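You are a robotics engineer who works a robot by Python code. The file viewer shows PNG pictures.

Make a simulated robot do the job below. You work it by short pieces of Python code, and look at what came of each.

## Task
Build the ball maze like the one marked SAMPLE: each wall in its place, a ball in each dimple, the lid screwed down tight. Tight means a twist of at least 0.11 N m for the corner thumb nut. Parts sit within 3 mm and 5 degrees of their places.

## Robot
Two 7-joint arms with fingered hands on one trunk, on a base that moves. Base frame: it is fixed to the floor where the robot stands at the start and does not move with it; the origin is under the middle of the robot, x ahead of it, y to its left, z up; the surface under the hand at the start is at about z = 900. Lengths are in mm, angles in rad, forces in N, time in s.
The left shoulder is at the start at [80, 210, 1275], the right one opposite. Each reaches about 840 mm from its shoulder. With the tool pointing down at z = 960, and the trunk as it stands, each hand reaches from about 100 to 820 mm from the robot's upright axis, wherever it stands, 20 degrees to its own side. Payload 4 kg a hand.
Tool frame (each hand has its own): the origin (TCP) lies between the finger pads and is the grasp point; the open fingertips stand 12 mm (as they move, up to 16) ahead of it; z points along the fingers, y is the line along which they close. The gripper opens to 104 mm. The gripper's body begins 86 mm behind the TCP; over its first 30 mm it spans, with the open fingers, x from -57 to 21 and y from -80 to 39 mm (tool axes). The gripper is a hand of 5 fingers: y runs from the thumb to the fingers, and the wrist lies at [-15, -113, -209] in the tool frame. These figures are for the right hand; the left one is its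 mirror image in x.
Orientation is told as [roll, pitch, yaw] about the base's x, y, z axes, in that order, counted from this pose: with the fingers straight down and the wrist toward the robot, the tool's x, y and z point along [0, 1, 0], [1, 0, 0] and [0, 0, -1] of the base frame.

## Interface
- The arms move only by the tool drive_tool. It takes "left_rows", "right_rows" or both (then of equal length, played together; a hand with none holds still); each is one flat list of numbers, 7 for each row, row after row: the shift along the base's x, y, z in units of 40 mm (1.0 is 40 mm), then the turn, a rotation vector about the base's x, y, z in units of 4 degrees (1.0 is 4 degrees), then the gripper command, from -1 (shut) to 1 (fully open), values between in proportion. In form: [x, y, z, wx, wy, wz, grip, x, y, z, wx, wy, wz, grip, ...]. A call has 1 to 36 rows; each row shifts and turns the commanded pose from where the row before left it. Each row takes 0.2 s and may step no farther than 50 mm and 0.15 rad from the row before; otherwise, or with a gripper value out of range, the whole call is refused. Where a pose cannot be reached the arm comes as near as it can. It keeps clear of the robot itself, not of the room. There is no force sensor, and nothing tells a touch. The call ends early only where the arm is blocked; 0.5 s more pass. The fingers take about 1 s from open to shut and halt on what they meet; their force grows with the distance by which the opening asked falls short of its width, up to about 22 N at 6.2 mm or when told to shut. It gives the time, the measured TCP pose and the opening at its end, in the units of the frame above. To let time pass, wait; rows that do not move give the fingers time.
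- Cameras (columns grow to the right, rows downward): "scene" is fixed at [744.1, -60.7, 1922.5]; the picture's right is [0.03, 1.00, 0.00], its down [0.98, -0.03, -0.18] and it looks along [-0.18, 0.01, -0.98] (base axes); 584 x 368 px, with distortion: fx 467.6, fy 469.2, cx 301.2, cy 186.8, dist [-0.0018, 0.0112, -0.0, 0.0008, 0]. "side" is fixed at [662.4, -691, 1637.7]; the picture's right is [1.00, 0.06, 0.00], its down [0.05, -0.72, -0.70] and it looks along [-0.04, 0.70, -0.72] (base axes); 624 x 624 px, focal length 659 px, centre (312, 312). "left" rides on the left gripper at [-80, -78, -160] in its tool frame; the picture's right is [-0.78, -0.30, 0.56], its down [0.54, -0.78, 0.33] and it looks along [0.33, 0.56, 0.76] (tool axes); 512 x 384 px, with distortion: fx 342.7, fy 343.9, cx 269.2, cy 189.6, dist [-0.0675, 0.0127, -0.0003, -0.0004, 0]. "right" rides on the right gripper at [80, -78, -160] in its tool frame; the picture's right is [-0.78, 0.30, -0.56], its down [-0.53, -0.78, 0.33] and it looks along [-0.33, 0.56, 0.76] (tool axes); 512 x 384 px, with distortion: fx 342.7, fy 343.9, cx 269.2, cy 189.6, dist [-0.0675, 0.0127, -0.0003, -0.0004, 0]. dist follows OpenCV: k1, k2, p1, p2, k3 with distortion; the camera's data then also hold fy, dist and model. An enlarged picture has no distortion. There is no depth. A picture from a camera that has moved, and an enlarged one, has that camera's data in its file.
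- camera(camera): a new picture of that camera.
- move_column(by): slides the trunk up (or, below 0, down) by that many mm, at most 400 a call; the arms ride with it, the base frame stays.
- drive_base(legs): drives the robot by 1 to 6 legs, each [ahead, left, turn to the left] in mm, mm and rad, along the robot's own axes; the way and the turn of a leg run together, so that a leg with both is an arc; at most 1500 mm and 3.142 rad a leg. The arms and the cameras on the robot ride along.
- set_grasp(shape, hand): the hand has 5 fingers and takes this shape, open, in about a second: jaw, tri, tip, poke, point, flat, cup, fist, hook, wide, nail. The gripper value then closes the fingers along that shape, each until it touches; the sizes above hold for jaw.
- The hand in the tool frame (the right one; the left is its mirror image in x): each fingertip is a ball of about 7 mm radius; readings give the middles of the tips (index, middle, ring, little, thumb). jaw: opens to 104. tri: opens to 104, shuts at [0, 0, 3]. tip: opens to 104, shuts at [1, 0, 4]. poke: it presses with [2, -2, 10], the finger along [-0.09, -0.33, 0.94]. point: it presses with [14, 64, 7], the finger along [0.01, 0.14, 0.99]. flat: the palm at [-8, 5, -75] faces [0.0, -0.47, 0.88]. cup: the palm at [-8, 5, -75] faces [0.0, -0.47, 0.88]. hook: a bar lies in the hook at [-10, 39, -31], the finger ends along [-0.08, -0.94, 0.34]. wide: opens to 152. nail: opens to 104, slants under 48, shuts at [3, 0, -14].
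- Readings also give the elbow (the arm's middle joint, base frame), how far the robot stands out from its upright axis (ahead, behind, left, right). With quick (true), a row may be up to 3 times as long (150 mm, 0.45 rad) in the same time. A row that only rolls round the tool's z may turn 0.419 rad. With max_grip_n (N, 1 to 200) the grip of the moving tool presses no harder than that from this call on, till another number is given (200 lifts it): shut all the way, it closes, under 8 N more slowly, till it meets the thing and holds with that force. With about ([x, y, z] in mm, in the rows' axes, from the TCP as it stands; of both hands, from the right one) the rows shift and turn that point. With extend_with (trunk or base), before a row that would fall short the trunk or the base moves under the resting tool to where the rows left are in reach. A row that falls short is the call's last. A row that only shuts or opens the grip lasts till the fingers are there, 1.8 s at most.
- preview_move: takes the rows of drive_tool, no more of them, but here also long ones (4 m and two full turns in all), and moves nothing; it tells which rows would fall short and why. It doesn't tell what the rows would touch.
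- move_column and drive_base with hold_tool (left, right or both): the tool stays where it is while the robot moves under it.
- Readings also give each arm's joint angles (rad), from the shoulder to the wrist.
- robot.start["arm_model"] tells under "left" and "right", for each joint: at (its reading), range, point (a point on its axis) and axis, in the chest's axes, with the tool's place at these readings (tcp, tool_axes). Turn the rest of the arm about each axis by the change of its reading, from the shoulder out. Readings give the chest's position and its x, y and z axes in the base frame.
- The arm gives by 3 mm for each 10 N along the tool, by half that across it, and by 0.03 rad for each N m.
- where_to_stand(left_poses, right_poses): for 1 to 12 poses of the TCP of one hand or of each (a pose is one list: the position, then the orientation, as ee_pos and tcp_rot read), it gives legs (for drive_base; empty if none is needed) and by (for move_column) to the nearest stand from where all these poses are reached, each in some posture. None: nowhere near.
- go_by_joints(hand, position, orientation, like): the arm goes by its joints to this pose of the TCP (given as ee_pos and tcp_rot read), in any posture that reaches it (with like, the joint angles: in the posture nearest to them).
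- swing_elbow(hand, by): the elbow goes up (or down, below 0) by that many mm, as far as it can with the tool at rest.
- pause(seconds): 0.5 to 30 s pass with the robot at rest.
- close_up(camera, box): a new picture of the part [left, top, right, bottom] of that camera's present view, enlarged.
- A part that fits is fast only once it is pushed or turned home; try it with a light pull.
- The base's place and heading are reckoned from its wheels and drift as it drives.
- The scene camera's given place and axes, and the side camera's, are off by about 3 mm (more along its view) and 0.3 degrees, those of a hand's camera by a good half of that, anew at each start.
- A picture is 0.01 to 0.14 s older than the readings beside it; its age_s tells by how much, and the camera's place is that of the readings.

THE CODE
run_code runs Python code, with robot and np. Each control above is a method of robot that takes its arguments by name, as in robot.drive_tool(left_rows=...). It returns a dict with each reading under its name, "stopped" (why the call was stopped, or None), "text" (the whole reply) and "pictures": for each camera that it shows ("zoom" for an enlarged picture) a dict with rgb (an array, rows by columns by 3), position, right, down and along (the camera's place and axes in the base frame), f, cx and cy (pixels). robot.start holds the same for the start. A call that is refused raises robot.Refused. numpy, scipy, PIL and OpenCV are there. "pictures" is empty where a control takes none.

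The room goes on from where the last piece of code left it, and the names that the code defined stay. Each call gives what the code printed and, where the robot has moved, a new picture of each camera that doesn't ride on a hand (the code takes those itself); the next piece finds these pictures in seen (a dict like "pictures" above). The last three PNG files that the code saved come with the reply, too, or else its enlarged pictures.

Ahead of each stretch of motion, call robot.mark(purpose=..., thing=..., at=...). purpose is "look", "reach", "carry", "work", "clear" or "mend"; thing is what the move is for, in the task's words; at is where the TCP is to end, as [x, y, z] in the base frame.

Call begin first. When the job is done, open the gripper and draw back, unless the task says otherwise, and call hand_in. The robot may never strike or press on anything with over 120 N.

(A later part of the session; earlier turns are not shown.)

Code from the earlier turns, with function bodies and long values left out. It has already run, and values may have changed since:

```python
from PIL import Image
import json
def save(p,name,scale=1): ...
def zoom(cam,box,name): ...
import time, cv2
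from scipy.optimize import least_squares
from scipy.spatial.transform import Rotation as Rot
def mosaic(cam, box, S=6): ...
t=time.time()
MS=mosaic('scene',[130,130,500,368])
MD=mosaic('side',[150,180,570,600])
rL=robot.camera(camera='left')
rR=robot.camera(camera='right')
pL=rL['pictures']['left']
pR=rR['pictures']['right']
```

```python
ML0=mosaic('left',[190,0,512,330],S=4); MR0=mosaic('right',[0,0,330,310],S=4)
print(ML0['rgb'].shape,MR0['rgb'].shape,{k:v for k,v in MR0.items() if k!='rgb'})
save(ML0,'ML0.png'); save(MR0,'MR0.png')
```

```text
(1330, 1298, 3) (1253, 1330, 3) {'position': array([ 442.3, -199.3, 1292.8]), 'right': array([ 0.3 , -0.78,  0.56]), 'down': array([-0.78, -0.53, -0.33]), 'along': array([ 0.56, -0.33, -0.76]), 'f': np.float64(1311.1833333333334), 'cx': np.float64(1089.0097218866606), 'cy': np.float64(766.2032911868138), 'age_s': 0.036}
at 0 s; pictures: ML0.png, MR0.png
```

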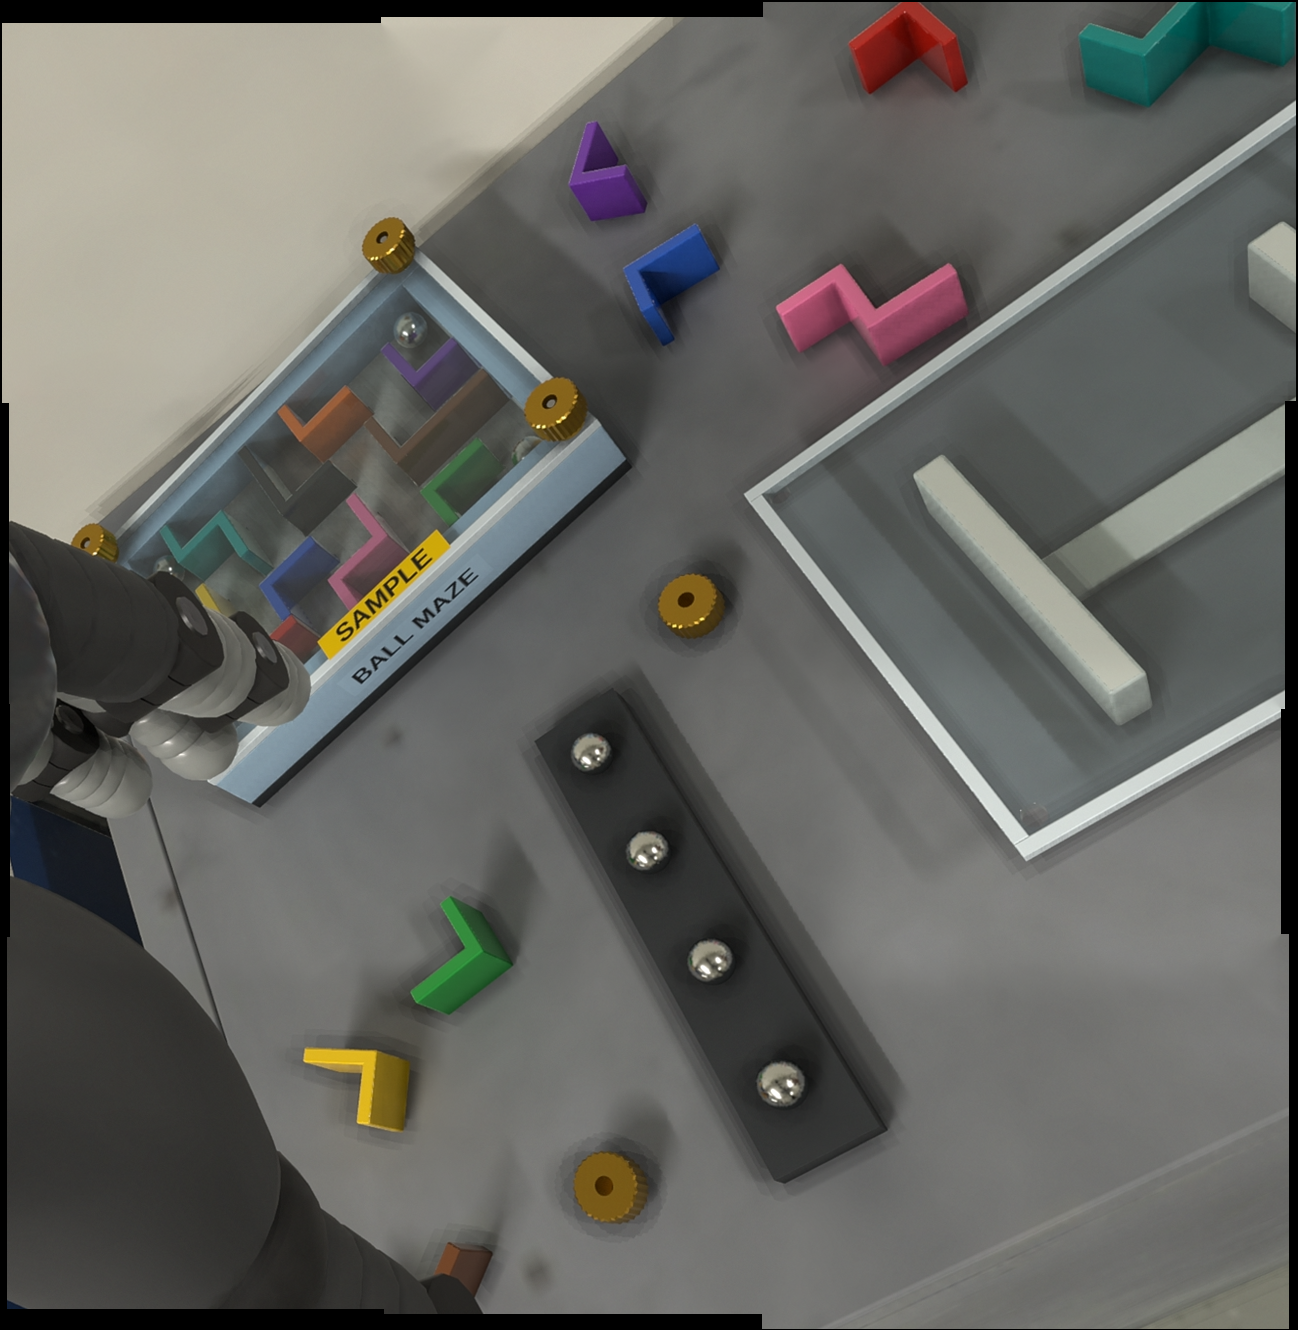

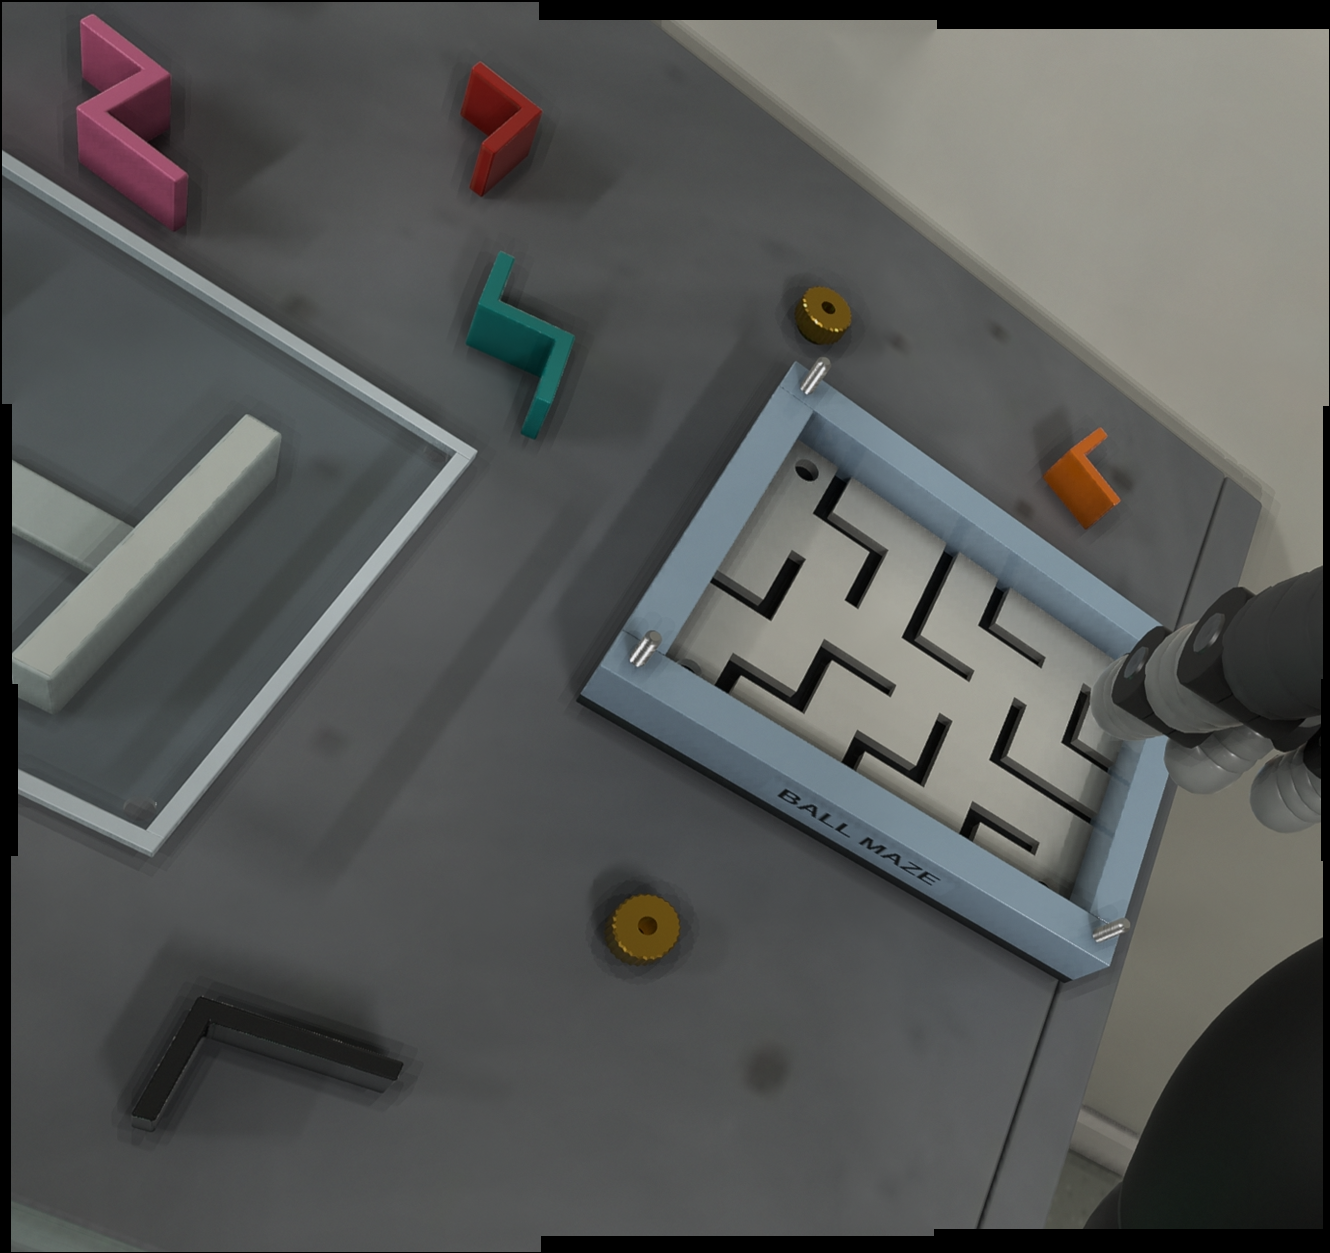

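```python
def camR(p):
    R=np.array([p['right'],p['down'],p['along']],float)
    U,_,Vt=np.linalg.svd(R); return U@Vt
def proj(p,X):
    X=np.atleast_2d(X).astype(float); c=(X-np.array(p['position']))@camR(p).T
    return np.c_[p['cx']+p['f']*c[:,0]/c[:,2],p['cy']+p['f']*c[:,1]/c[:,2]]
def ray(p,uv):
    d=np.array([(uv[0]-p['cx'])/p['f'],(uv[1]-p['cy'])/p['f'],1.])@camR(p); return np.array(p['position'],float),d/np.linalg.norm(d)
def onz(p,uv,z):
    o,d=ray(p,uv); return o+d*(z-o[2])/d[2]
def tri(obs):
    A=np.zeros((3,3)); b=np.zeros(3); rs=[ray(p,uv) for p,uv in obs]
    for o,d in rs:
        M=np.eye(3)-np.outer(d,d); A+=M; b+=M@o
    X=np.linalg.solve(A,b); return X,[float(np.linalg.norm(np.cross(X-o,d))) for o,d in rs]
def adj(p,d):
    q=dict(p); R=Rot.from_rotvec(d[3:6]).as_matrix()
    q['position']=np.array(p['position'])+d[:3]
    M=camR(p)@R.T
    q['right'],q['down'],q['along']=M; return q
k=2520/1932
PT={
'nA':dict(S=(487,436),D=(563,1280),R=(648,926)),
'nB':dict(S=(648,1126),D=(1442,1155),R=(828,308)),
'nC':dict(S=(1424,620),D=(887,456),L=(686,600)),
'nD':dict(D=(491,245),L=(604,1186)),
'b1':dict(S=(1529,205),D=(477,346),L=(781,1084)),
'b2':dict(S=(1539,311),D=(587,348),L=(711,960)),
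'b3':dict(S=(1549,420),D=(697,350),L=(647,851)),
'b4':dict(S=(1560,528),D=(807,353),L=(591,751)),
's1':dict(S=(1453,829),D=(1109,392),L=(549,402)),
's2':dict(S=(1947,729),D=(1027,87)),
's3':dict(S=(1538,1207),D=(1473,368),L=(382,239)),
's4':dict(S=(2044,1102),D=(1353,67),L=(88,544)),
'l_fm':dict(S=(800,684),D=(921,940),R=(476,453)),
'l_fp':dict(S=(1338,652),D=(921,494),L=(745,495)),
'l_np':dict(S=(1308,259),D=(501,484),L=(1027,853)),
'l_nm':dict(S=(783,290),R=(151,849)),
't_np':dict(S=(623,579),D=(776,1104)),
't_nm':dict(S=(83,612),D=(752,1770),R=(1109,964)),
't_fm':dict(S=(83,1025),D=(1353,1792)),
't_fp':dict(S=(637,991),D=(1285,1120),R=(795,362)),
'dim_fp':dict(S=(575,926),D=(1199,1222),R=(807,470)),
'dim_np':dict(S=(566,653),D=(857,1211)),
'sl1':dict(S=(410,825),D=(1069,1403),R=(902,637)),
'sl2':dict(S=(274,765),D=(981,1568),R=(990,759)),
'sl3':dict(S=(344,897),D=(1164,1488),R=(979,624)),
'sl4':dict(S=(529,749),D=(976,1261),R=(771,618)),
'sl5':dict(S=(548,886),D=(1149,1250),R=(815,515)),
'sl6':dict(S=(476,768),D=(998,1321),R=(825,640)),
'sl7':dict(S=(273,713),D=(909,1566),R=(974,802)),
'spot1':dict(S=(345,402),D=(482,1483),R=(765,1069)),
}
for n in PT:
    if 'D' in PT[n]: PT[n]['D']=tuple((np.array(PT[n]['D'])+.5)*k-.5)
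C0=dict(S=MS,D=MD,L=ML0,R=MR0)
X0={n:tri([(C0[c],uv) for c,uv in o.items()]) for n,o in PT.items()}
for n in X0: print(n,X0[n][0],np.round(X0[n][1],1))
names=list(PT)
def res(x):
    C={c:adj(C0[c],x[6*i:6*i+6]) for i,c in enumerate('SDLR')}
    r=[]
    for i,c in enumerate('SDLR'):
        s=(3,0.005) if c in 'SD' else (1.7,0.004)
        r+=list(x[6*i:6*i+3]/s[0])+list(x[6*i+3:6*i+6]/s[1])
    for j,n in enumerate(names):
        for c,uv in PT[n].items(): r+=list((proj(C[c],x[24+3*j:27+3*j])[0]-uv)/1.2)
    return np.array(r)
x0=np.r_[np.zeros(24),np.concatenate([X0[n][0] for n in names])]
s=least_squares(res,x0,loss='soft_l1',x_scale='jac')
C={c:adj(C0[c],s.x[6*i:6*i+6]) for i,c in enumerate('SDLR')}
DC={c:s.x[6*i:6*i+6] for i,c in enumerate('SDLR')}
for c in DC: print(c,DC[c][:3],np.degrees(DC[c][3:]))
X={}
for n,o in PT.items():
    X[n],e=tri([(C[c],uv) for c,uv in o.items()]); print(n,X[n],np.round(e,1))
```

```text
nA [ 583.49 -251.51  913.88] [2.5 2.1 2.9]
nB [ 827.9  -195.16  914.91] [1.7 1.4 1.4]
nC [662.23  83.27 916.11] [1.6 1.  1. ]
nD [509.34 191.02 915.78] [0.7 0.7]
b1 [512.2  130.42 917.87] [1.6 0.8 1.3]
b2 [552.02 131.26 918.36] [1.4 0.8 1.2]
b3 [591.93 132.5  918.38] [1.7 0.9 1.3]
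b4 [631.61 133.27 918.93] [1.1 0.6 0.8]
s1 [736.59  84.01 950.15] [1.2 0.7 0.7]
s2 [708.75 253.43 952.47] [0.4 0.4]
s3 [861.25 104.77 949.75] [1.  0.7 0.6]
s4 [832.91 276.21 949.66] [1.  1.2 1. ]
l_fm [ 678.18 -138.38  927.64] [2.1 1.7 2.1]
l_fp [673.94  50.41 929.89] [1.3 1.  1. ]
l_np [532.2   46.26 930.19] [1.1 0.7 0.9]
l_nm [ 535.75 -142.08  922.17] [2.4 2.4]
t_np [ 640.29 -201.14  933.25] [0.8 0.8]
t_nm [ 644.36 -390.83  930.42] [2.1 1.8 2.4]
t_fm [ 786.87 -386.46  933.35] [1.1 1.1]
t_fp [ 781.66 -196.59  929.72] [1.7 1.5 1.5]
dim_fp [ 758.89 -220.54  912.69] [2.  1.7 1.7]
dim_np [ 664.28 -223.91  916.76] [0.8 0.8]
sl1 [ 722.   -278.91  912.38] [1.9 1.7 1.9]
sl2 [ 699.17 -327.46  912.79] [2.1 1.8 2.2]
sl3 [ 746.39 -302.11  913.12] [1.7 1.5 1.8]
sl4 [ 696.93 -236.71  912.59] [1.9 1.4 1.6]
sl5 [ 744.68 -230.52  912.3 ] [1.9 1.9 2.1]
sl6 [ 702.76 -255.58  912.24] [2.  2.  2.3]
sl7 [ 680.65 -328.24  912.59] [2.2 2.  2.6]
spot1 [ 567.02 -305.87  900.43] [2.8 2.1 3. ]
S [-1.31  0.95  0.68] [ 0.03  0.12 -0.14]
D [-1.05  0.68  1.7 ] [-0.08  0.09 -0.01]
L [-0.84 -0.29 -0.14] [ 0.1  -0.01 -0.01]
R [ 2.81 -0.22 -0.59] [0.11 0.05 0.02]
nA [ 581.92 -250.61  916.57] [0.1 0.1 0.2]
nB [ 825.36 -194.72  916.96] [0.1 0.  0.1]
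nC [659.99  83.97 916.84] [0.3 0.2 0.1]
nD [507.76 190.7  916.84] [0.1 0.1]
b1 [510.14 131.31 918.57] [0.1 0.1 0.1]
b2 [549.93 132.07 919.1 ] [0.1 0.1 0. ]
b3 [589.82 133.24 919.12] [0.3 0.1 0.2]
b4 [629.47 133.96 919.66] [0.3 0.2 0.3]
s1 [734.33  84.61 950.77] [0.  0.2 0.3]
s2 [706.47 255.84 950.77] [0. 0.]
s3 [858.97 105.2  950.19] [0.  0.1 0.1]
s4 [830.93 276.56 950.14] [0.3 0.4 0.6]
l_fm [ 676.23 -138.17  930.31] [0.1 0.3 0.2]
l_fp [671.65  51.14 930.6 ] [0.2 0.4 0.2]
l_np [530.02  47.16 931.06] [0.7 0.3 0.6]
l_nm [ 534.87 -141.25  931.18] [0.2 0.2]
t_np [ 637.23 -199.72  931.91] [0. 0.]
t_nm [ 642.47 -389.36  932.33] [0.3 0.2 0.4]
t_fm [ 783.93 -385.75  932.28] [0.1 0.1]
t_fp [ 779.24 -196.11  931.91] [0.1 0.1 0. ]
dim_fp [ 756.54 -219.93  915.  ] [0.2 0.2 0. ]
dim_np [ 661.23 -222.6   915.37] [0.1 0.1]
sl1 [ 719.77 -277.98  914.68] [0.  0.1 0.1]
sl2 [ 697.03 -326.28  914.95] [0.1 0.2 0.1]
sl3 [ 744.08 -301.09  915.23] [0.2 0.2 0.2]
sl4 [ 694.8  -235.97  915.12] [0.2 0.4 0.5]
sl5 [ 742.38 -229.84  914.65] [0.5 0.2 0.6]
sl6 [ 700.61 -254.75  914.69] [0.  0.2 0.3]
sl7 [ 678.59 -327.04  914.81] [0.2 0.1 0.3]
spot1 [ 565.49 -304.72  902.87] [0.5 0.1 0.5]
at 0 s; pictures: none, as the robot has not moved
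```

```python
def D(u,v): return tuple((np.array([u,v])+.5)*k-.5)
def T(**o): 
    Xx,e=tri([(C[c],D(*uv) if c=='D' else uv) for c,uv in o.items()]); return Xx,np.round(e,1)
print('red top',T(S=(965,981),D=(1262,818)), T(S=(966,1066),D=(1355,832),R=(541,111)))
print('teal top',T(S=(787,782),D=(1033,973)),T(S=(811,860),D=(1126,960),R=(573,336)))
print('pink top',T(S=(1175,746),D=(1007,636),R=(77,108)))
print('blue top',T(S=(1323,995),D=(1270,545),L=(623,270)))
print('green top',T(S=(1719,402),D=(699,233),L=(483,949)))
print('stand',T(S=(1201,340),D=(570,579),L=(1144,674)),T(S=(899,357),D=(545,830),R=(46,678)))
print('holder top',T(S=(1564,156),D=(429,329),L=(781,1180)),T(S=(1605,582),D=(862,339),L=(536,742)))
print('stud top',T(S=(596,599),D=(805,1094),R=(653,638)),T(S=(608,970),D=(1266,1107),R=(824,364)),T(S=(90,629),D=(785,1707),R=(1123,925)),T(S=(90,1003),D=(1326,1727)))
print('table corner',T(S=(116,1405),D=(1871,1858),R=(1227,478)))
print('spots',T(S=(994,753),D=(1003,828),R=(296,305),L=(1073,237)),T(S=(1746,692),D=(975,276),L=(393,736)),T(S=(351,1107),D=(1437,1522),R=(1022,508)))
print('tray bottom',T(D=(1341,1838),S=(120,1020))[0], onz(C['R'],(576,700),902),onz(C['D'],D(751,1818),902))
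def ortho(p,x0,x1,y0,y1,z,s=5,grid=10):
    # picture: up=+x, left=+y  (as the robot sees it)
    xs=np.arange(x1,x0,-1/s); ys=np.arange(y1,y0,-1/s)
    Y,Xx=np.meshgrid(ys,xs); P=np.c_[Xx.ravel(),Y.ravel(),np.full(Xx.size,z)]
    uv=proj(p,P).astype(np.float32).reshape(len(xs),len(ys),2)
    im=cv2.remap(p['rgb'],uv[...,0],uv[...,1],cv2.INTER_CUBIC)
    if grid:
        for x in np.arange(np.ceil(x0/grid)*grid,x1,grid):
            r=int(round((x1-x)*s)); cv2.line(im,(0,r),(8,r),(255,255,0),1); cv2.putText(im,'%d'%x,(10,r+4),0,0.35,(255,255,0),1)
        for y in np.arange(np.ceil(y0/grid)*grid,y1,grid):
            c=int(round((y1-y)*s)); cv2.line(im,(c,0),(c,8),(255,255,0),1); cv2.putText(im,'%d'%y,(c-14,20),0,0.35,(255,255,0),1)
    return im
Image.fromarray(ortho(C['S'],630,795,-400,-185,915,6)).save('o1.png')
Image.fromarray(ortho(C['D'],630,795,-400,-185,915,6)).save('o2.png')
```

```text
red top (array([779.61, -83.47, 928.93]), array([0.2, 0.2])) (array([808.3 , -84.06, 925.01]), array([0.2, 0.2, 0.1]))
teal top (array([ 709.74, -143.87,  924.81]), array([0., 0.])) (array([ 737.21, -136.34,  924.04]), array([0.4, 0.3, 0.4]))
pink top (array([701.79,  -7.26, 924.87]), array([0.2, 0.3, 0.4]))
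blue top (array([789.07,  39.95, 924.79]), array([0.1, 0.2, 0.1]))
green top (array([586.5 , 193.  , 925.15]), array([0.3, 0.5, 0.4]))
stand (array([557.42,   3.71, 931.09]), array([4.4, 0.5, 4.4])) (array([ 560.26, -100.05,  926.64]), array([0.6, 0.6, 0.7]))
holder top (array([490.01, 145.99, 912.33]), array([0.8, 0.5, 1.2])) (array([648.56, 150.43, 912.58]), array([0.1, 0.3, 0.2]))
stud top (array([ 645.5 , -207.06,  947.77]), array([0.2, 0.1, 0.3])) (array([ 771.41, -203.85,  948.33]), array([0.3, 0.3, 0.4])) (array([ 649.61, -381.2 ,  948.34]), array([0.5, 0.3, 0.4])) (array([ 775.98, -378.01,  949.16]), array([0., 0.]))
table corner (array([ 912.86, -381.47,  902.16]), array([0.7, 0.4, 1. ]))
spots (array([701.51, -70.87, 903.63]), array([0.4, 0.4, 0.7, 0.5])) (array([689.58, 199.73, 904.19]), array([0.5, 0.4, 0.3])) (array([ 816.34, -300.09,  903.24]), array([0.5, 0. , 0.5]))
tray bottom [ 784.85 -383.43  900.28] [ 638.68 -199.64  902.  ] [ 642.12 -388.51  902.  ]
at 0 s; pictures: o1.png, o2.png
```

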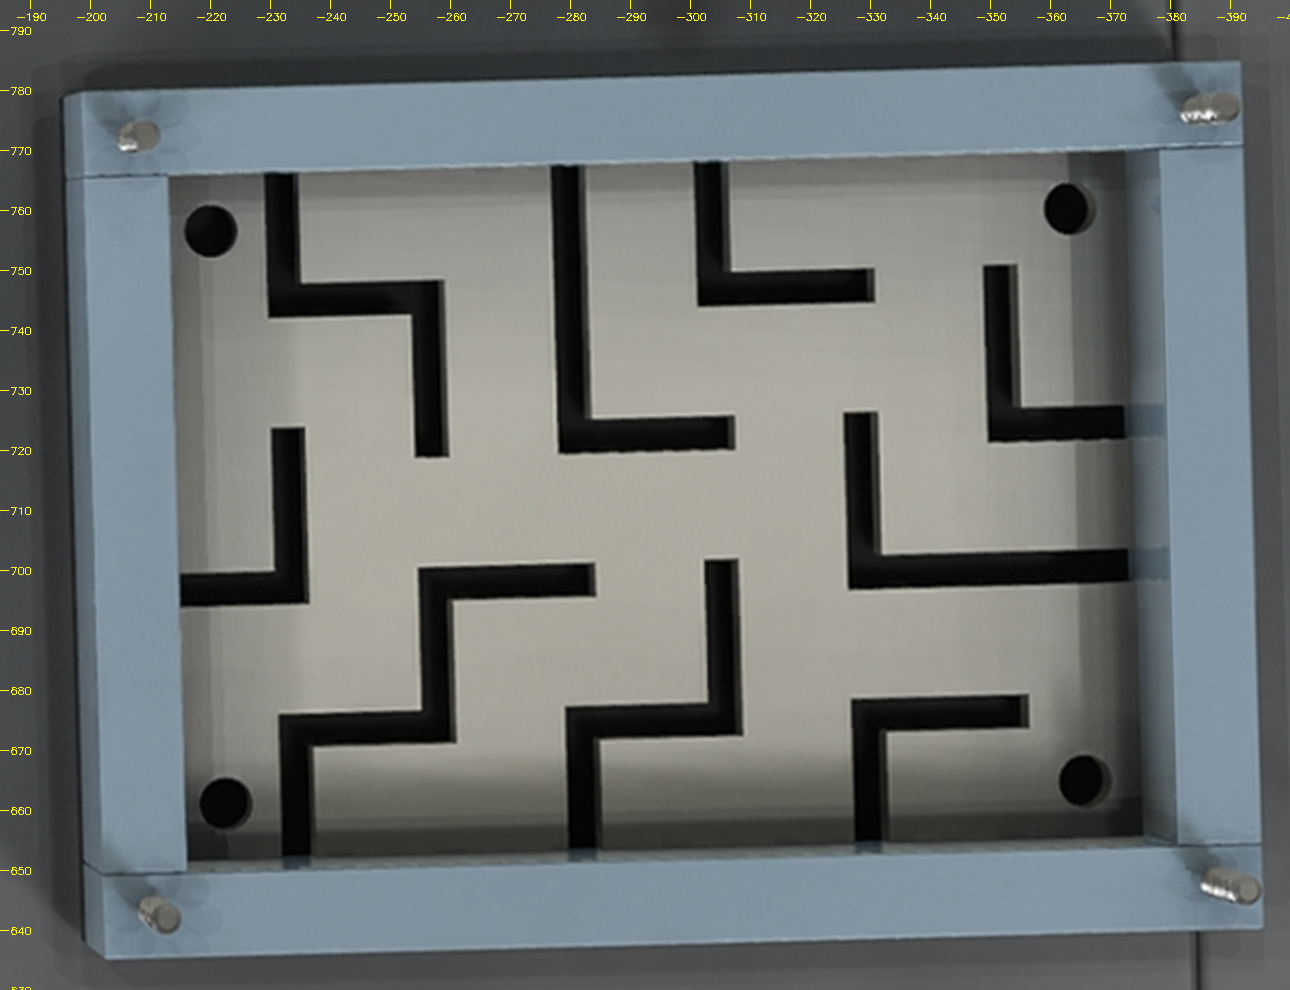

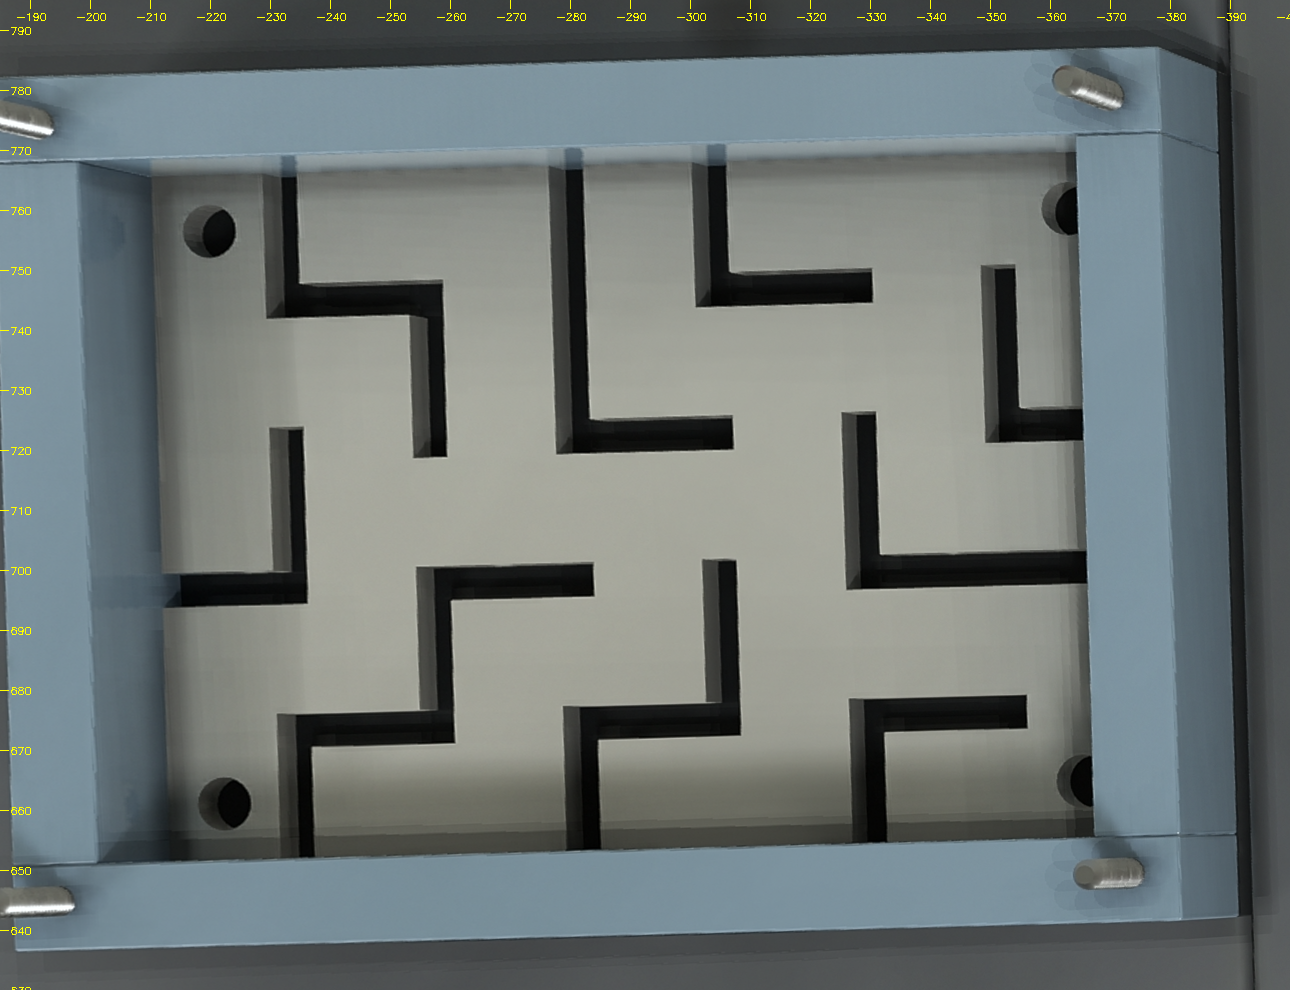

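```python
Image.fromarray(ortho(C['S'],690,880,-170,70,924.8,6)).save('o1.png')
a=[ortho(C['S'],475,545,-230,-160,924.8,8),ortho(C['S'],815,885,-345,-275,924.8,8),ortho(C['S'],550,620,185,275,924.8,8)]
b=[ortho(C['R'],475,545,-230,-160,924.8,8),ortho(C['D'],815,885,-345,-275,924.8,8),ortho(C['D'],470,540,210,300,924.8,8)]
Image.fromarray(np.vstack([np.hstack(a),np.hstack(b)])).save('o2.png')
Image.fromarray(ortho(C['S'],690,880,70,295,932,6)).save('o3.png')
```

```text
at 0 s; pictures: o1.png, o2.png, o3.png
```

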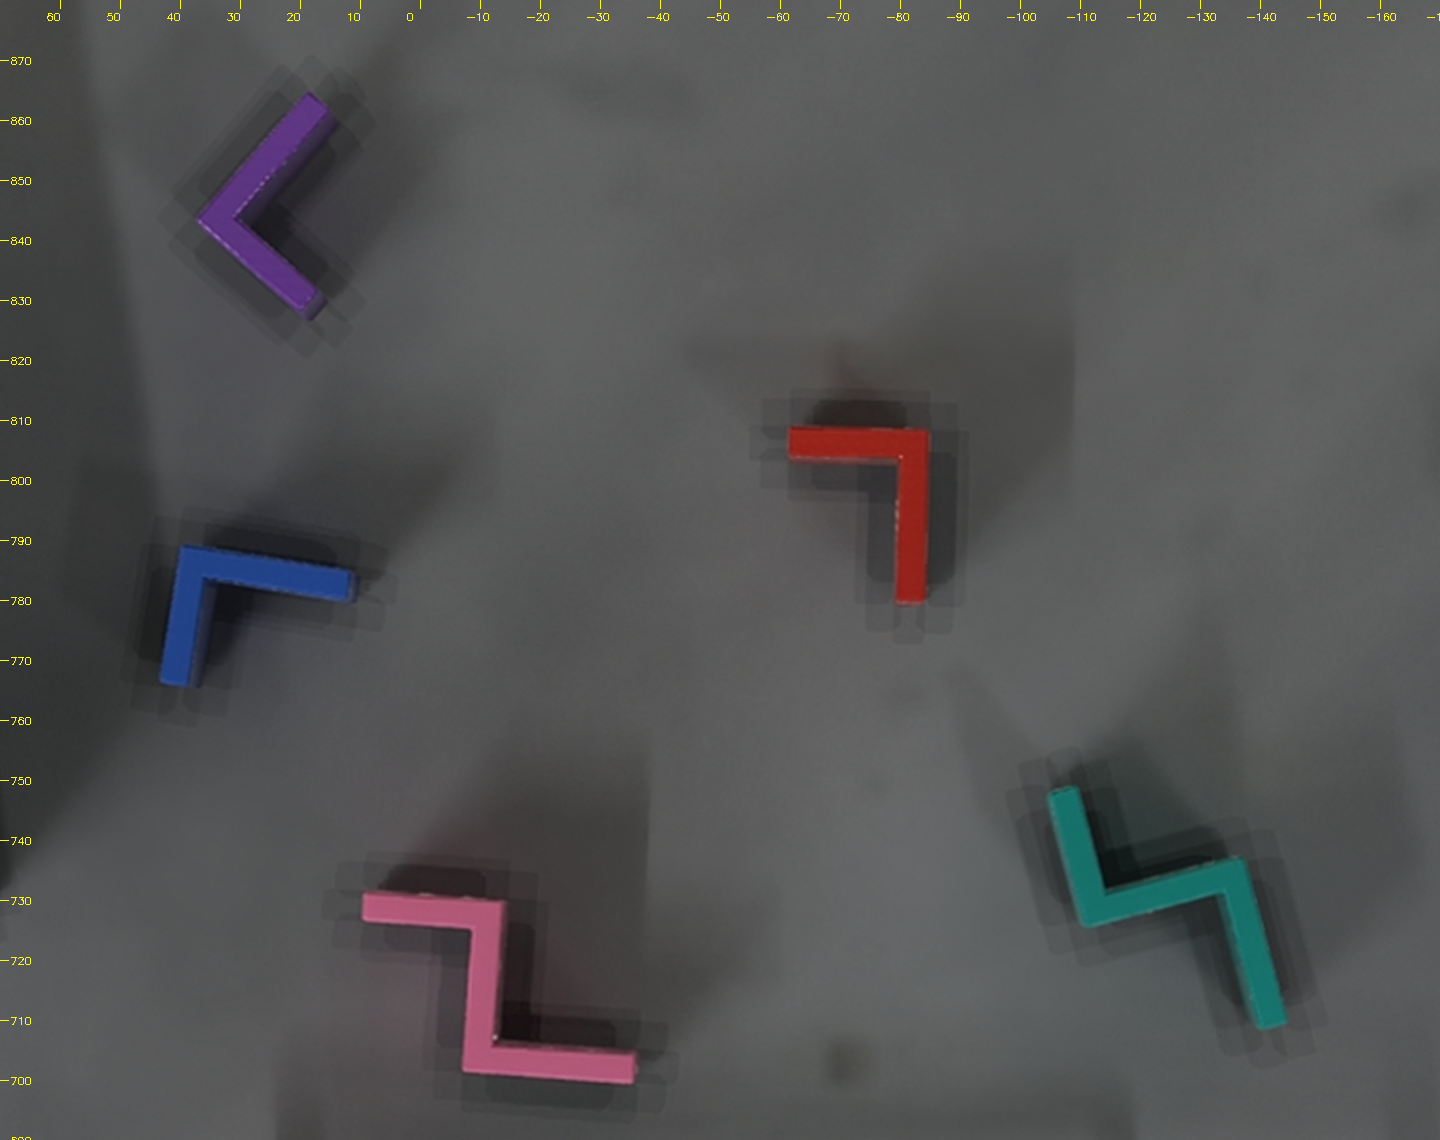

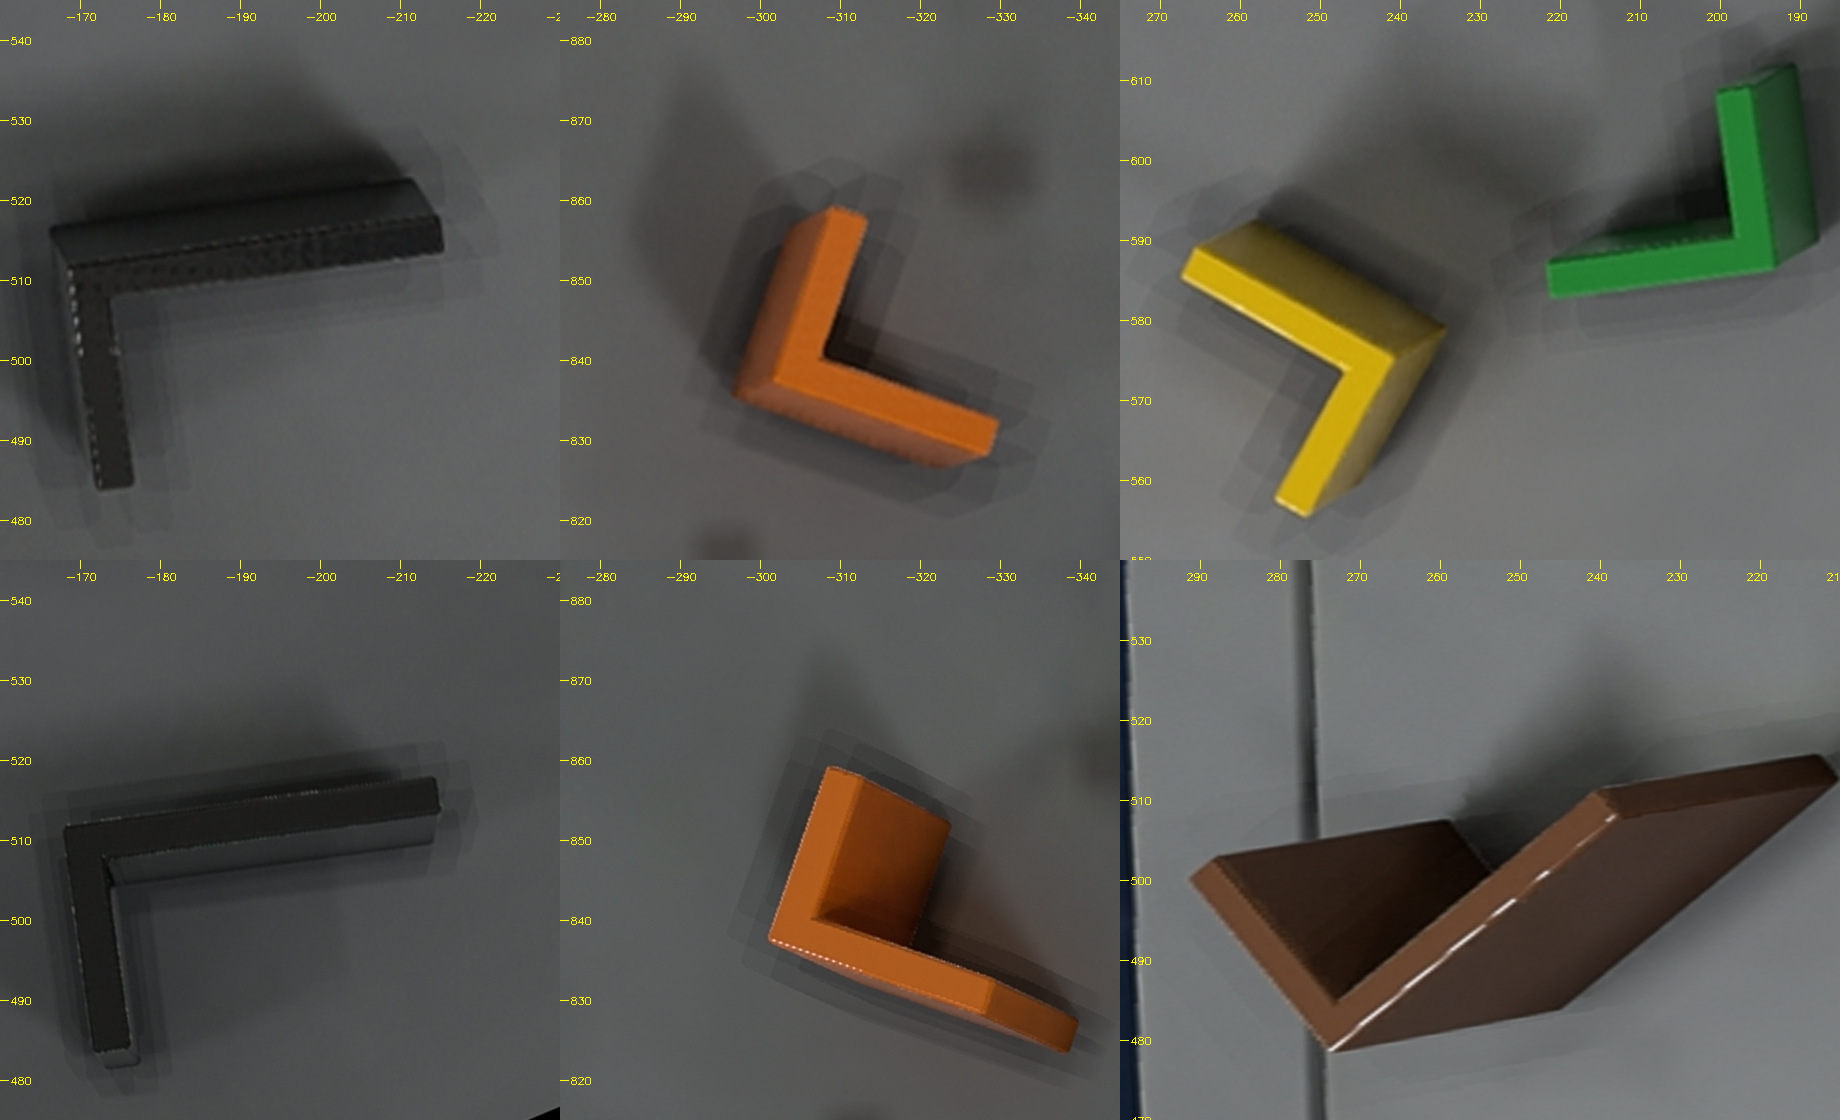

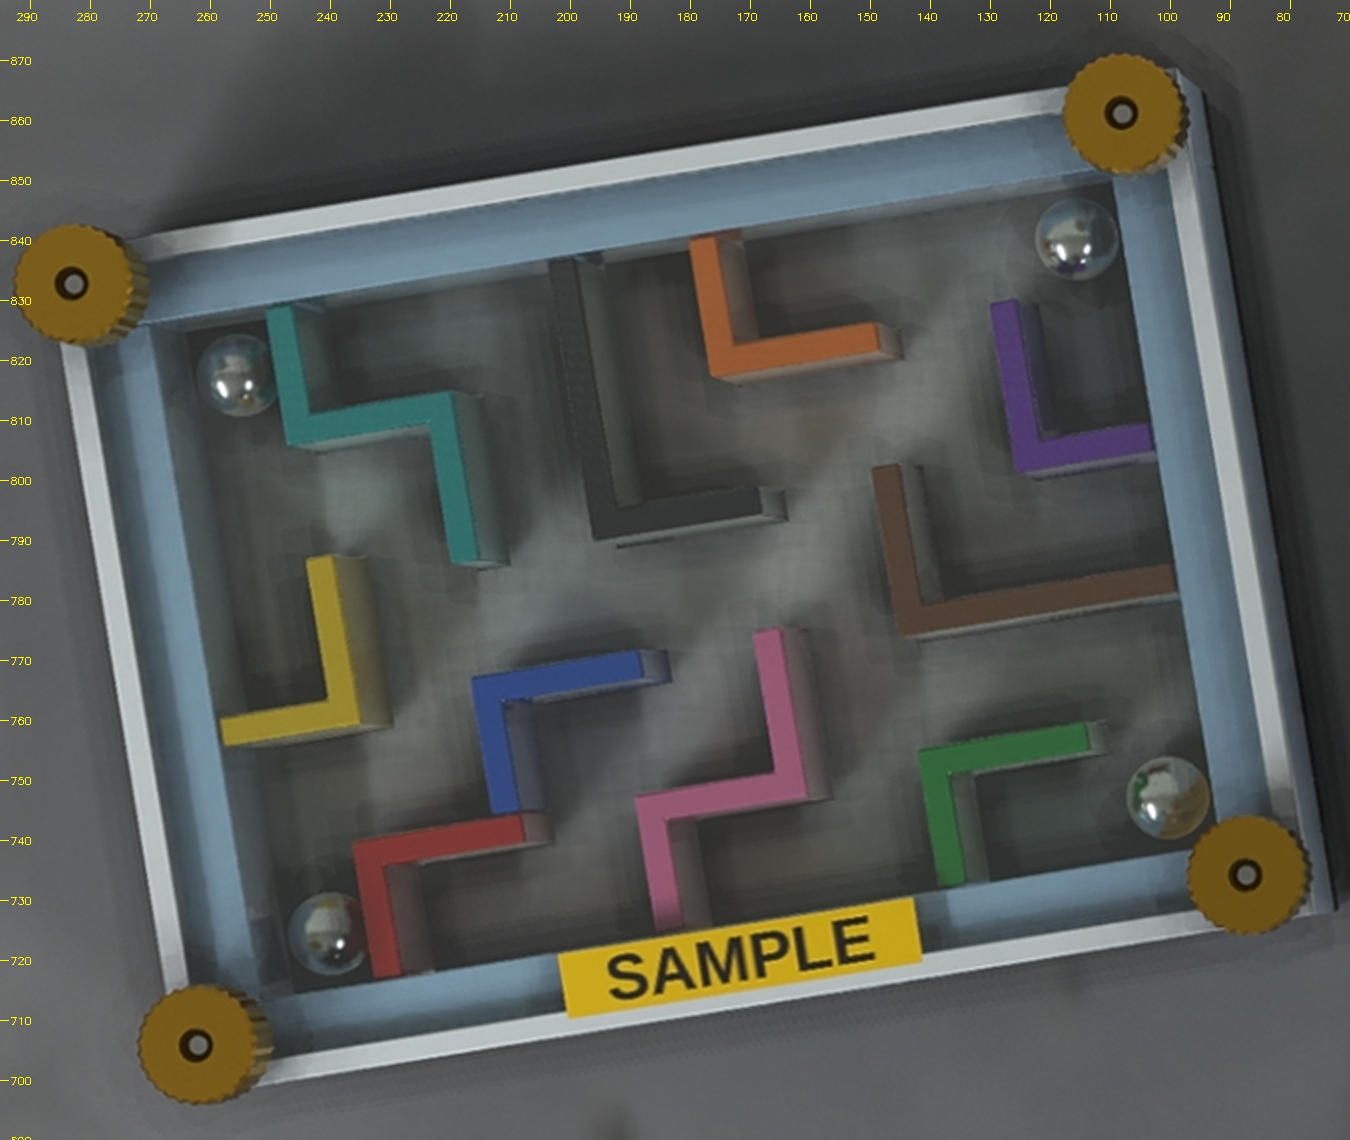

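```python
from scipy.ndimage import map_coordinates, gaussian_filter
h=2.25; E=56.5; F=80.5
WL=dict(teal=[(E,60),(36,60),(36,36),(12-h,36)],black=[(E,12),(12,12),(12,-12-h)],orange=[(E,-12),(36,-12),(36,-36-h)],
 purple=[(36+h,-60),(12,-60),(12,-F)],brown=[(12+h,-36),(-12,-36),(-12,-F)],yellow=[(-12,F),(-12,60),(12+h,60)],
 blue=[(-12,12-h),(-12,36),(-32.5,36)],red=[(-36,36-h),(-36,60),(-E,60)],pink=[(-12+h,-12),(-36,-12),(-36,12),(-E,12)],green=[(-36,-60-h),(-36,-36),(-E,-36)])
def outline(cl,hw=h,ext=0):
    cl=np.array(cl,float); d=np.diff(cl,axis=0); d/=np.linalg.norm(d,axis=1)[:,None]; n=np.c_[-d[:,1],d[:,0]]
    cl=cl.copy(); cl[0]-=ext*d[0]; cl[-1]+=ext*d[-1]
    off=[n[0]]+[n[i]+n[i+1] for i in range(len(n)-1)]+[n[-1]]; off=np.array(off)*hw
    return np.vstack([cl-off,(cl+off)[::-1]])   # counter-clockwise
def R2(t): return np.array([[np.cos(t),-np.sin(t)],[np.sin(t),np.cos(t)]])
def Rz(t): return Rot.from_euler('z',t).as_matrix()
# tray: fit slot edges in the top-down views
def edge_pts(p,P0,P1,n=8,rng=5,margin=0.15,sign=0,chan=None):
    uv=proj(p,[P0+(P1-P0)*t for t in np.linspace(margin,1-margin,n)]); a,b=proj(p,[P0,P1]); d=(b-a)/np.linalg.norm(b-a); nn=np.array([-d[1],d[0]])
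    return uv,d,nn
def profile(img,uv,d,nn,rng,along=2):
    ts=np.arange(-rng,rng+.01,.25); ss=np.arange(-along,along+.1,1.)
    P=uv[None,None,:]+ts[:,None,None]*nn+ss[None,:,None]*d
    return ts,np.stack([map_coordinates(img[...,c],[P[...,1],P[...,0]],order=1,mode='nearest').mean(1) for c in range(img.shape[2])],1)
def slot_obs(p,tray,occl=None):
    img=gaussian_filter(p['rgb'].astype(np.float32).mean(2),0.7)[...,None]; obs=[]
    cam=np.array(p['position'])
    for w,cl in WL.items():
        o=outline(cl,2.75,0.5)
        for i in range(len(o)):
            A,B=o[i],o[(i+1)%len(o)]
            L=np.linalg.norm(B-A); dd=(B-A)/L; out=np.array([dd[1],-dd[0]])
            for t in np.arange(1.5,L-1.4,2.):
                q=A+dd*t
                Pw=np.r_[R2(tray[2])@q+tray[:2],tray[3]]; ow=np.r_[R2(tray[2])@out,0]; dw=np.r_[R2(tray[2])@dd,0]
                if (cam-Pw)@ow<0: continue   # near edges only: the floor against the dark
                q2=q+R2(-tray[2])@((cam-Pw)[:2]/(cam-Pw)[2]*17)
                if max(abs(q[0]),abs(q2[0]))>54 or max(abs(q[1]),abs(q2[1]))>78: continue
                if w in('red','blue') and np.linalg.norm(q-[-33,36])<4.5: continue
                uv,u2,u3=proj(p,[Pw,Pw+dw,Pw+ow]); d=(u2-uv)/np.linalg.norm(u2-uv); nn=np.array([-d[1],d[0]]); nn*=np.sign(nn@(u3-uv))
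                ts,pr=profile(img,uv,d,nn,5,1); g=np.gradient(pr[:,0]); j=g.argmax()
                if g[j]<2 or j<4 or j>len(g)-5: continue
                ww=g[j-4:j+5].clip(0); obs.append((q,out,uv+nn*(ts[j-4:j+5]@ww/ww.sum()),nn))
    return obs
tray=np.array([710.7,-292.7,np.radians(1.5),915.])
for it in range(3):
    OB={c:slot_obs(C[c],tray) for c in 'SDR'}
    def rs(x):
        r=[]
        for c,ob in OB.items():
            q=np.array([o[0]*x[4]+o[1]*x[5] for o in ob]); Pw=np.c_[q@R2(x[2]).T+x[:2],np.full(len(q),x[3])]
            r+=list(((proj(C[c],Pw)-np.array([o[2] for o in ob]))*np.array([o[3] for o in ob])).sum(1))
        return np.array(r)
    s=least_squares(rs,np.r_[tray,1,0],loss='soft_l1',f_scale=.5); tray=s.x[:4]
    print(s.x[:2],np.degrees(s.x[2]),s.x[3],'scale %.4f dw %.2f'%tuple(s.x[4:]),np.std(s.fun),[len(o) for o in OB.values()])
```

```text
[ 710.63 -292.72] 1.5003982521249442 914.9576188161498 scale 0.9945 dw 0.05 0.3724580167676055 [242, 252, 254]
[ 710.63 -292.72] 1.4996942176035841 914.9578550137651 scale 0.9945 dw 0.05 0.3684652740217167 [242, 252, 254]
[ 710.63 -292.72] 1.4996695225469967 914.9585985511276 scale 0.9945 dw 0.05 0.36946513193387565 [242, 252, 254]
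at 0 s; pictures: none, as the robot has not moved
```

```python
from scipy.spatial import ConvexHull
SC=0.9945; WH=22.
def wall_boxes(w,hw=h,H=WH):
    cl=np.array(WL[w],float); B=[]
    for i in range(len(cl)-1):
        a,b=cl[i].copy(),cl[i+1].copy(); d=(b-a)/np.linalg.norm(b-a); n=np.array([-d[1],d[0]])
        if i>0: a-=d*hw
        if i<len(cl)-2: b+=d*hw
        B.append(np.array([[*(p*SC),z] for p in (a-n*hw,b-n*hw,b+n*hw,a+n*hw) for z in (0,H)]))
    return B
def wall_samples(w,step=1.5,H=WH,hw=h):
    o=outline(WL[w],hw)*SC; S=[]
    for i in range(len(o)):
        A,B=o[i],o[(i+1)%len(o)]; L=np.linalg.norm(B-A); d=(B-A)/L
        for t in np.linspace(1.4,L-1.4,max(2,int(L/step))):
            for z in (0,H): S.append([*(A+d*t),z,*d,0,1 if z else 0])
        for z in np.arange(2,H-1,step): S.append([*A,z,0,0,1,2])
    return np.array(S)
def inside(hulls,uv):
    return np.any([np.all(uv@e[:,:2].T+e[:,2]<=0,axis=1) for e in hulls],axis=0)
COL=dict(teal=(20,125,115),orange=(190,95,25),purple=(95,50,135),brown=(115,65,40),yellow=(205,170,15),blue=(35,70,150),red=(160,35,30),pink=(190,90,125),green=(35,135,55),black=(35,35,35))
def wallness(rgb,w):
    x=rgb.astype(np.float32)+6
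    if w=='black': return -np.log(x.mean(-1))
    l=np.log(x); l=l-l.mean(-1,keepdims=True); c=np.log(np.array(COL[w],float)+6); c-=c.mean()
    return l@c/(c@c)
def hue_ok(px,w):
    if w=='black': return px.mean()<62 and np.ptp(px)<14
    l=np.log(px+6.); l-=l.mean(); c=np.log(np.array(COL[w],float)+6); c-=c.mean()
    return l@c/np.linalg.norm(c)/(np.linalg.norm(l)+1e-6)>0.9 and np.linalg.norm(l)>0.35*np.linalg.norm(c)
def wall_obs(p,w,R,t,rng_mm=1.5,mask=None):
    S=wall_samples(w); P=S[:,:3]@R.T+t; uv=proj(p,P); d=proj(p,P+S[:,3:6]@R.T)-uv
    ok=np.linalg.norm(d,axis=1); ppm=p['f']/np.linalg.norm(P.mean(0)-p['position']); d/=ok[:,None]; nn=np.c_[-d[:,1],d[:,0]]
    hulls=[ConvexHull(proj(p,b@R.T+t)).equations for b in wall_boxes(w)]
    i1=inside(hulls,uv+nn*.3); i2=inside(hulls,uv-nn*.3); nn[i1]*=-1
    sel=(i1!=i2)&(ok>.25*ppm)&~inside(hulls,uv+nn*1.8*ppm)&inside(hulls,uv-nn*1.5*ppm)
    H_,W_=p['rgb'].shape[:2]; rg=rng_mm*ppm; m=rg+2*ppm+4
    sel&=(uv[:,0]>m)&(uv[:,1]>m)&(uv[:,0]<W_-m)&(uv[:,1]<H_-m)
    if mask is not None: sel&=mask(P,S)
    if not sel.any(): return []
    x0,y0=np.maximum(uv[sel].min(0)-m,0).astype(int); x1,y1=(uv[sel].max(0)+m).astype(int)
    sub=p['rgb'][y0:y1,x0:x1].astype(np.float32); sub=cv2.GaussianBlur(sub,(0,0),max(.6,.1*ppm)); obs=[]
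    for i in np.where(sel)[0]:
        ts,pr=profile(sub,uv[i]-[x0,y0],d[i],nn[i],rg+1.2*ppm,max(1,int(.4*ppm)))
        wn=wallness(pr,w); g=-np.gradient(wn); k_=int(1.0*ppm*4); g[:k_]=0; g[-k_:]=0; j=g.argmax()
        if j<=k_ or j>=len(g)-k_-1: continue
        ci,co=pr[j-k_],pr[j+k_]
        if not hue_ok(ci,w) or wn[j-k_]-wn[j+k_]<(.25 if w!='black' else .2): continue
        a=(pr[j-k_:j+k_+1]-co)@(ci-co)/((ci-co)@(ci-co))
        e=ts[j-k_]+np.clip(a,0,1).sum()*.25-.125
        obs.append((S[i,:3],uv[i]+nn[i]*e,nn[i],ppm,co))
    return obs
def wall_res(p,ob,R,t):
    if not ob: return np.zeros(0)
    return ((proj(p,np.array([o[0] for o in ob])@R.T+t)-np.array([o[1] for o in ob]))*np.array([o[2] for o in ob])).sum(1)/np.array([o[3] for o in ob])
def draw_wall(p,w,R,t,ob=None,size=400,half=32):
    S=wall_samples(w); c=proj(p,S[:,:3].mean(0)@R.T+t)[0]; ppm=p['f']/np.linalg.norm(S[:,:3].mean(0)@R.T+t-p['position']); s=size/(2*half*ppm)
    M=np.array([[s,0,size/2-s*c[0]],[0,s,size/2-s*c[1]]]); im=cv2.warpAffine(p['rgb'],M,(size,size),flags=cv2.INTER_CUBIC)
    o=outline(WL[w])*SC
    for z,col in((0,(0,255,255)),(WH,(255,255,255))):
        q=(proj(p,np.c_[o,np.full(len(o),z)]@R.T+t)@M[:,:2].T+M[:,2]); cv2.polylines(im,[np.round(q*16).astype(np.int32)],True,col,1,cv2.LINE_AA,4)
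    for o_ in ob or []:
        q=M[:,:2]@o_[1]+M[:,2]; cv2.circle(im,tuple(np.round(q*16).astype(int)),20,(255,0,255),-1,cv2.LINE_AA,4)
    return im
def fit_loose(w,views,x,iters=(2.5,1.5,1.0),fixz=None):
    x=np.array(x,float)   # x,y of the wall's node 1, yaw, z of the bottom
    n1=np.r_[np.array(WL[w][1])*SC,0]
    def pose(x): R=Rz(x[2]); return R,np.array([x[0],x[1],x[3] if fixz is None else fixz])-R@n1
    for rg in iters:
        ob=[wall_obs(p,w,*pose(x),rg) for p in views]
        s=least_squares(lambda x:np.r_[np.concatenate([wall_res(p,o,*pose(x[:4]))+x[4] for p,o in zip(views,ob)]),(x[3]-902.8)*.05,x[4]*.3],np.r_[x,0],loss='soft_l1',f_scale=.2); x=s.x[:4]
    return x,pose(x),ob,np.std(s.fun),s.x[4]
init=dict(red=(806,-82,-88.5),blue=(786.5,37.5,-8.5),purple=(843.5,33.5,-41),pink=(703.5,-9.5,-93),teal=(728.5,-112.5,15),black=(510,-171,-82.5),orange=(839,-304.5,-19),yellow=(574.5,244,60.5),green=(589,196,-172),brown=(482,273,39))
vs=dict(red='SDR',blue='SDL',purple='SDL',pink='SDLR',teal='SDR',black='SDR',orange='SDR',yellow='SDL',green='SDL',brown='SD')
LW={}; ims=[]
for w,(x,y,a) in init.items():
    V=[C[c] for c in vs[w]]; xx,ps,ob,sd,b=fit_loose(w,V,[x,y,np.radians(a),902.8],fixz=902.8 if w=='brown' else None); LW[w]=xx
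    print(w,xx[[0,1,3]],'%.2f deg sd %.2f bias %.2f'%(np.degrees(xx[2]),sd,b),[len(o) for o in ob])
    ims.append(np.vstack([draw_wall(V[i],w,*ps,ob[i],size=300) for i in (0,1,-1)]))
Image.fromarray(np.hstack(ims[:5])).save('o1.png');Image.fromarray(np.hstack(ims[5:])).save('o2.png')
```

```text
red [806.27 -81.98 903.3 ] -90.82 deg sd 0.30 bias -0.01 [60, 87, 85]
blue [786.52  37.92 903.51] -8.64 deg sd 0.19 bias 0.13 [49, 110, 101]
purple [843.49  34.06 903.45] -40.91 deg sd 0.15 bias 0.05 [56, 90, 79]
pink [703.62  -9.37 903.79] -94.00 deg sd 0.24 bias 0.12 [94, 143, 118, 109]
teal [ 728.35 -112.21  903.32] 14.96 deg sd 0.31 bias 0.03 [71, 100, 128]
black [ 510.11 -170.77  903.04] -82.47 deg sd 0.35 bias 0.14 [99, 90, 32]
orange [ 839.18 -304.13  903.36] -19.69 deg sd 0.28 bias 0.01 [89, 94, 104]
yellow [574.63 243.52 903.5 ] 60.42 deg sd 0.23 bias -0.10 [52, 90, 86]
green [588.61 195.5  903.42] -172.46 deg sd 0.32 bias 0.03 [75, 88, 89]
brown [481.7  272.75 902.8 ] 39.62 deg sd 0.26 bias -0.06 [76, 106]
at 0 s; pictures: o1.png, o2.png
```

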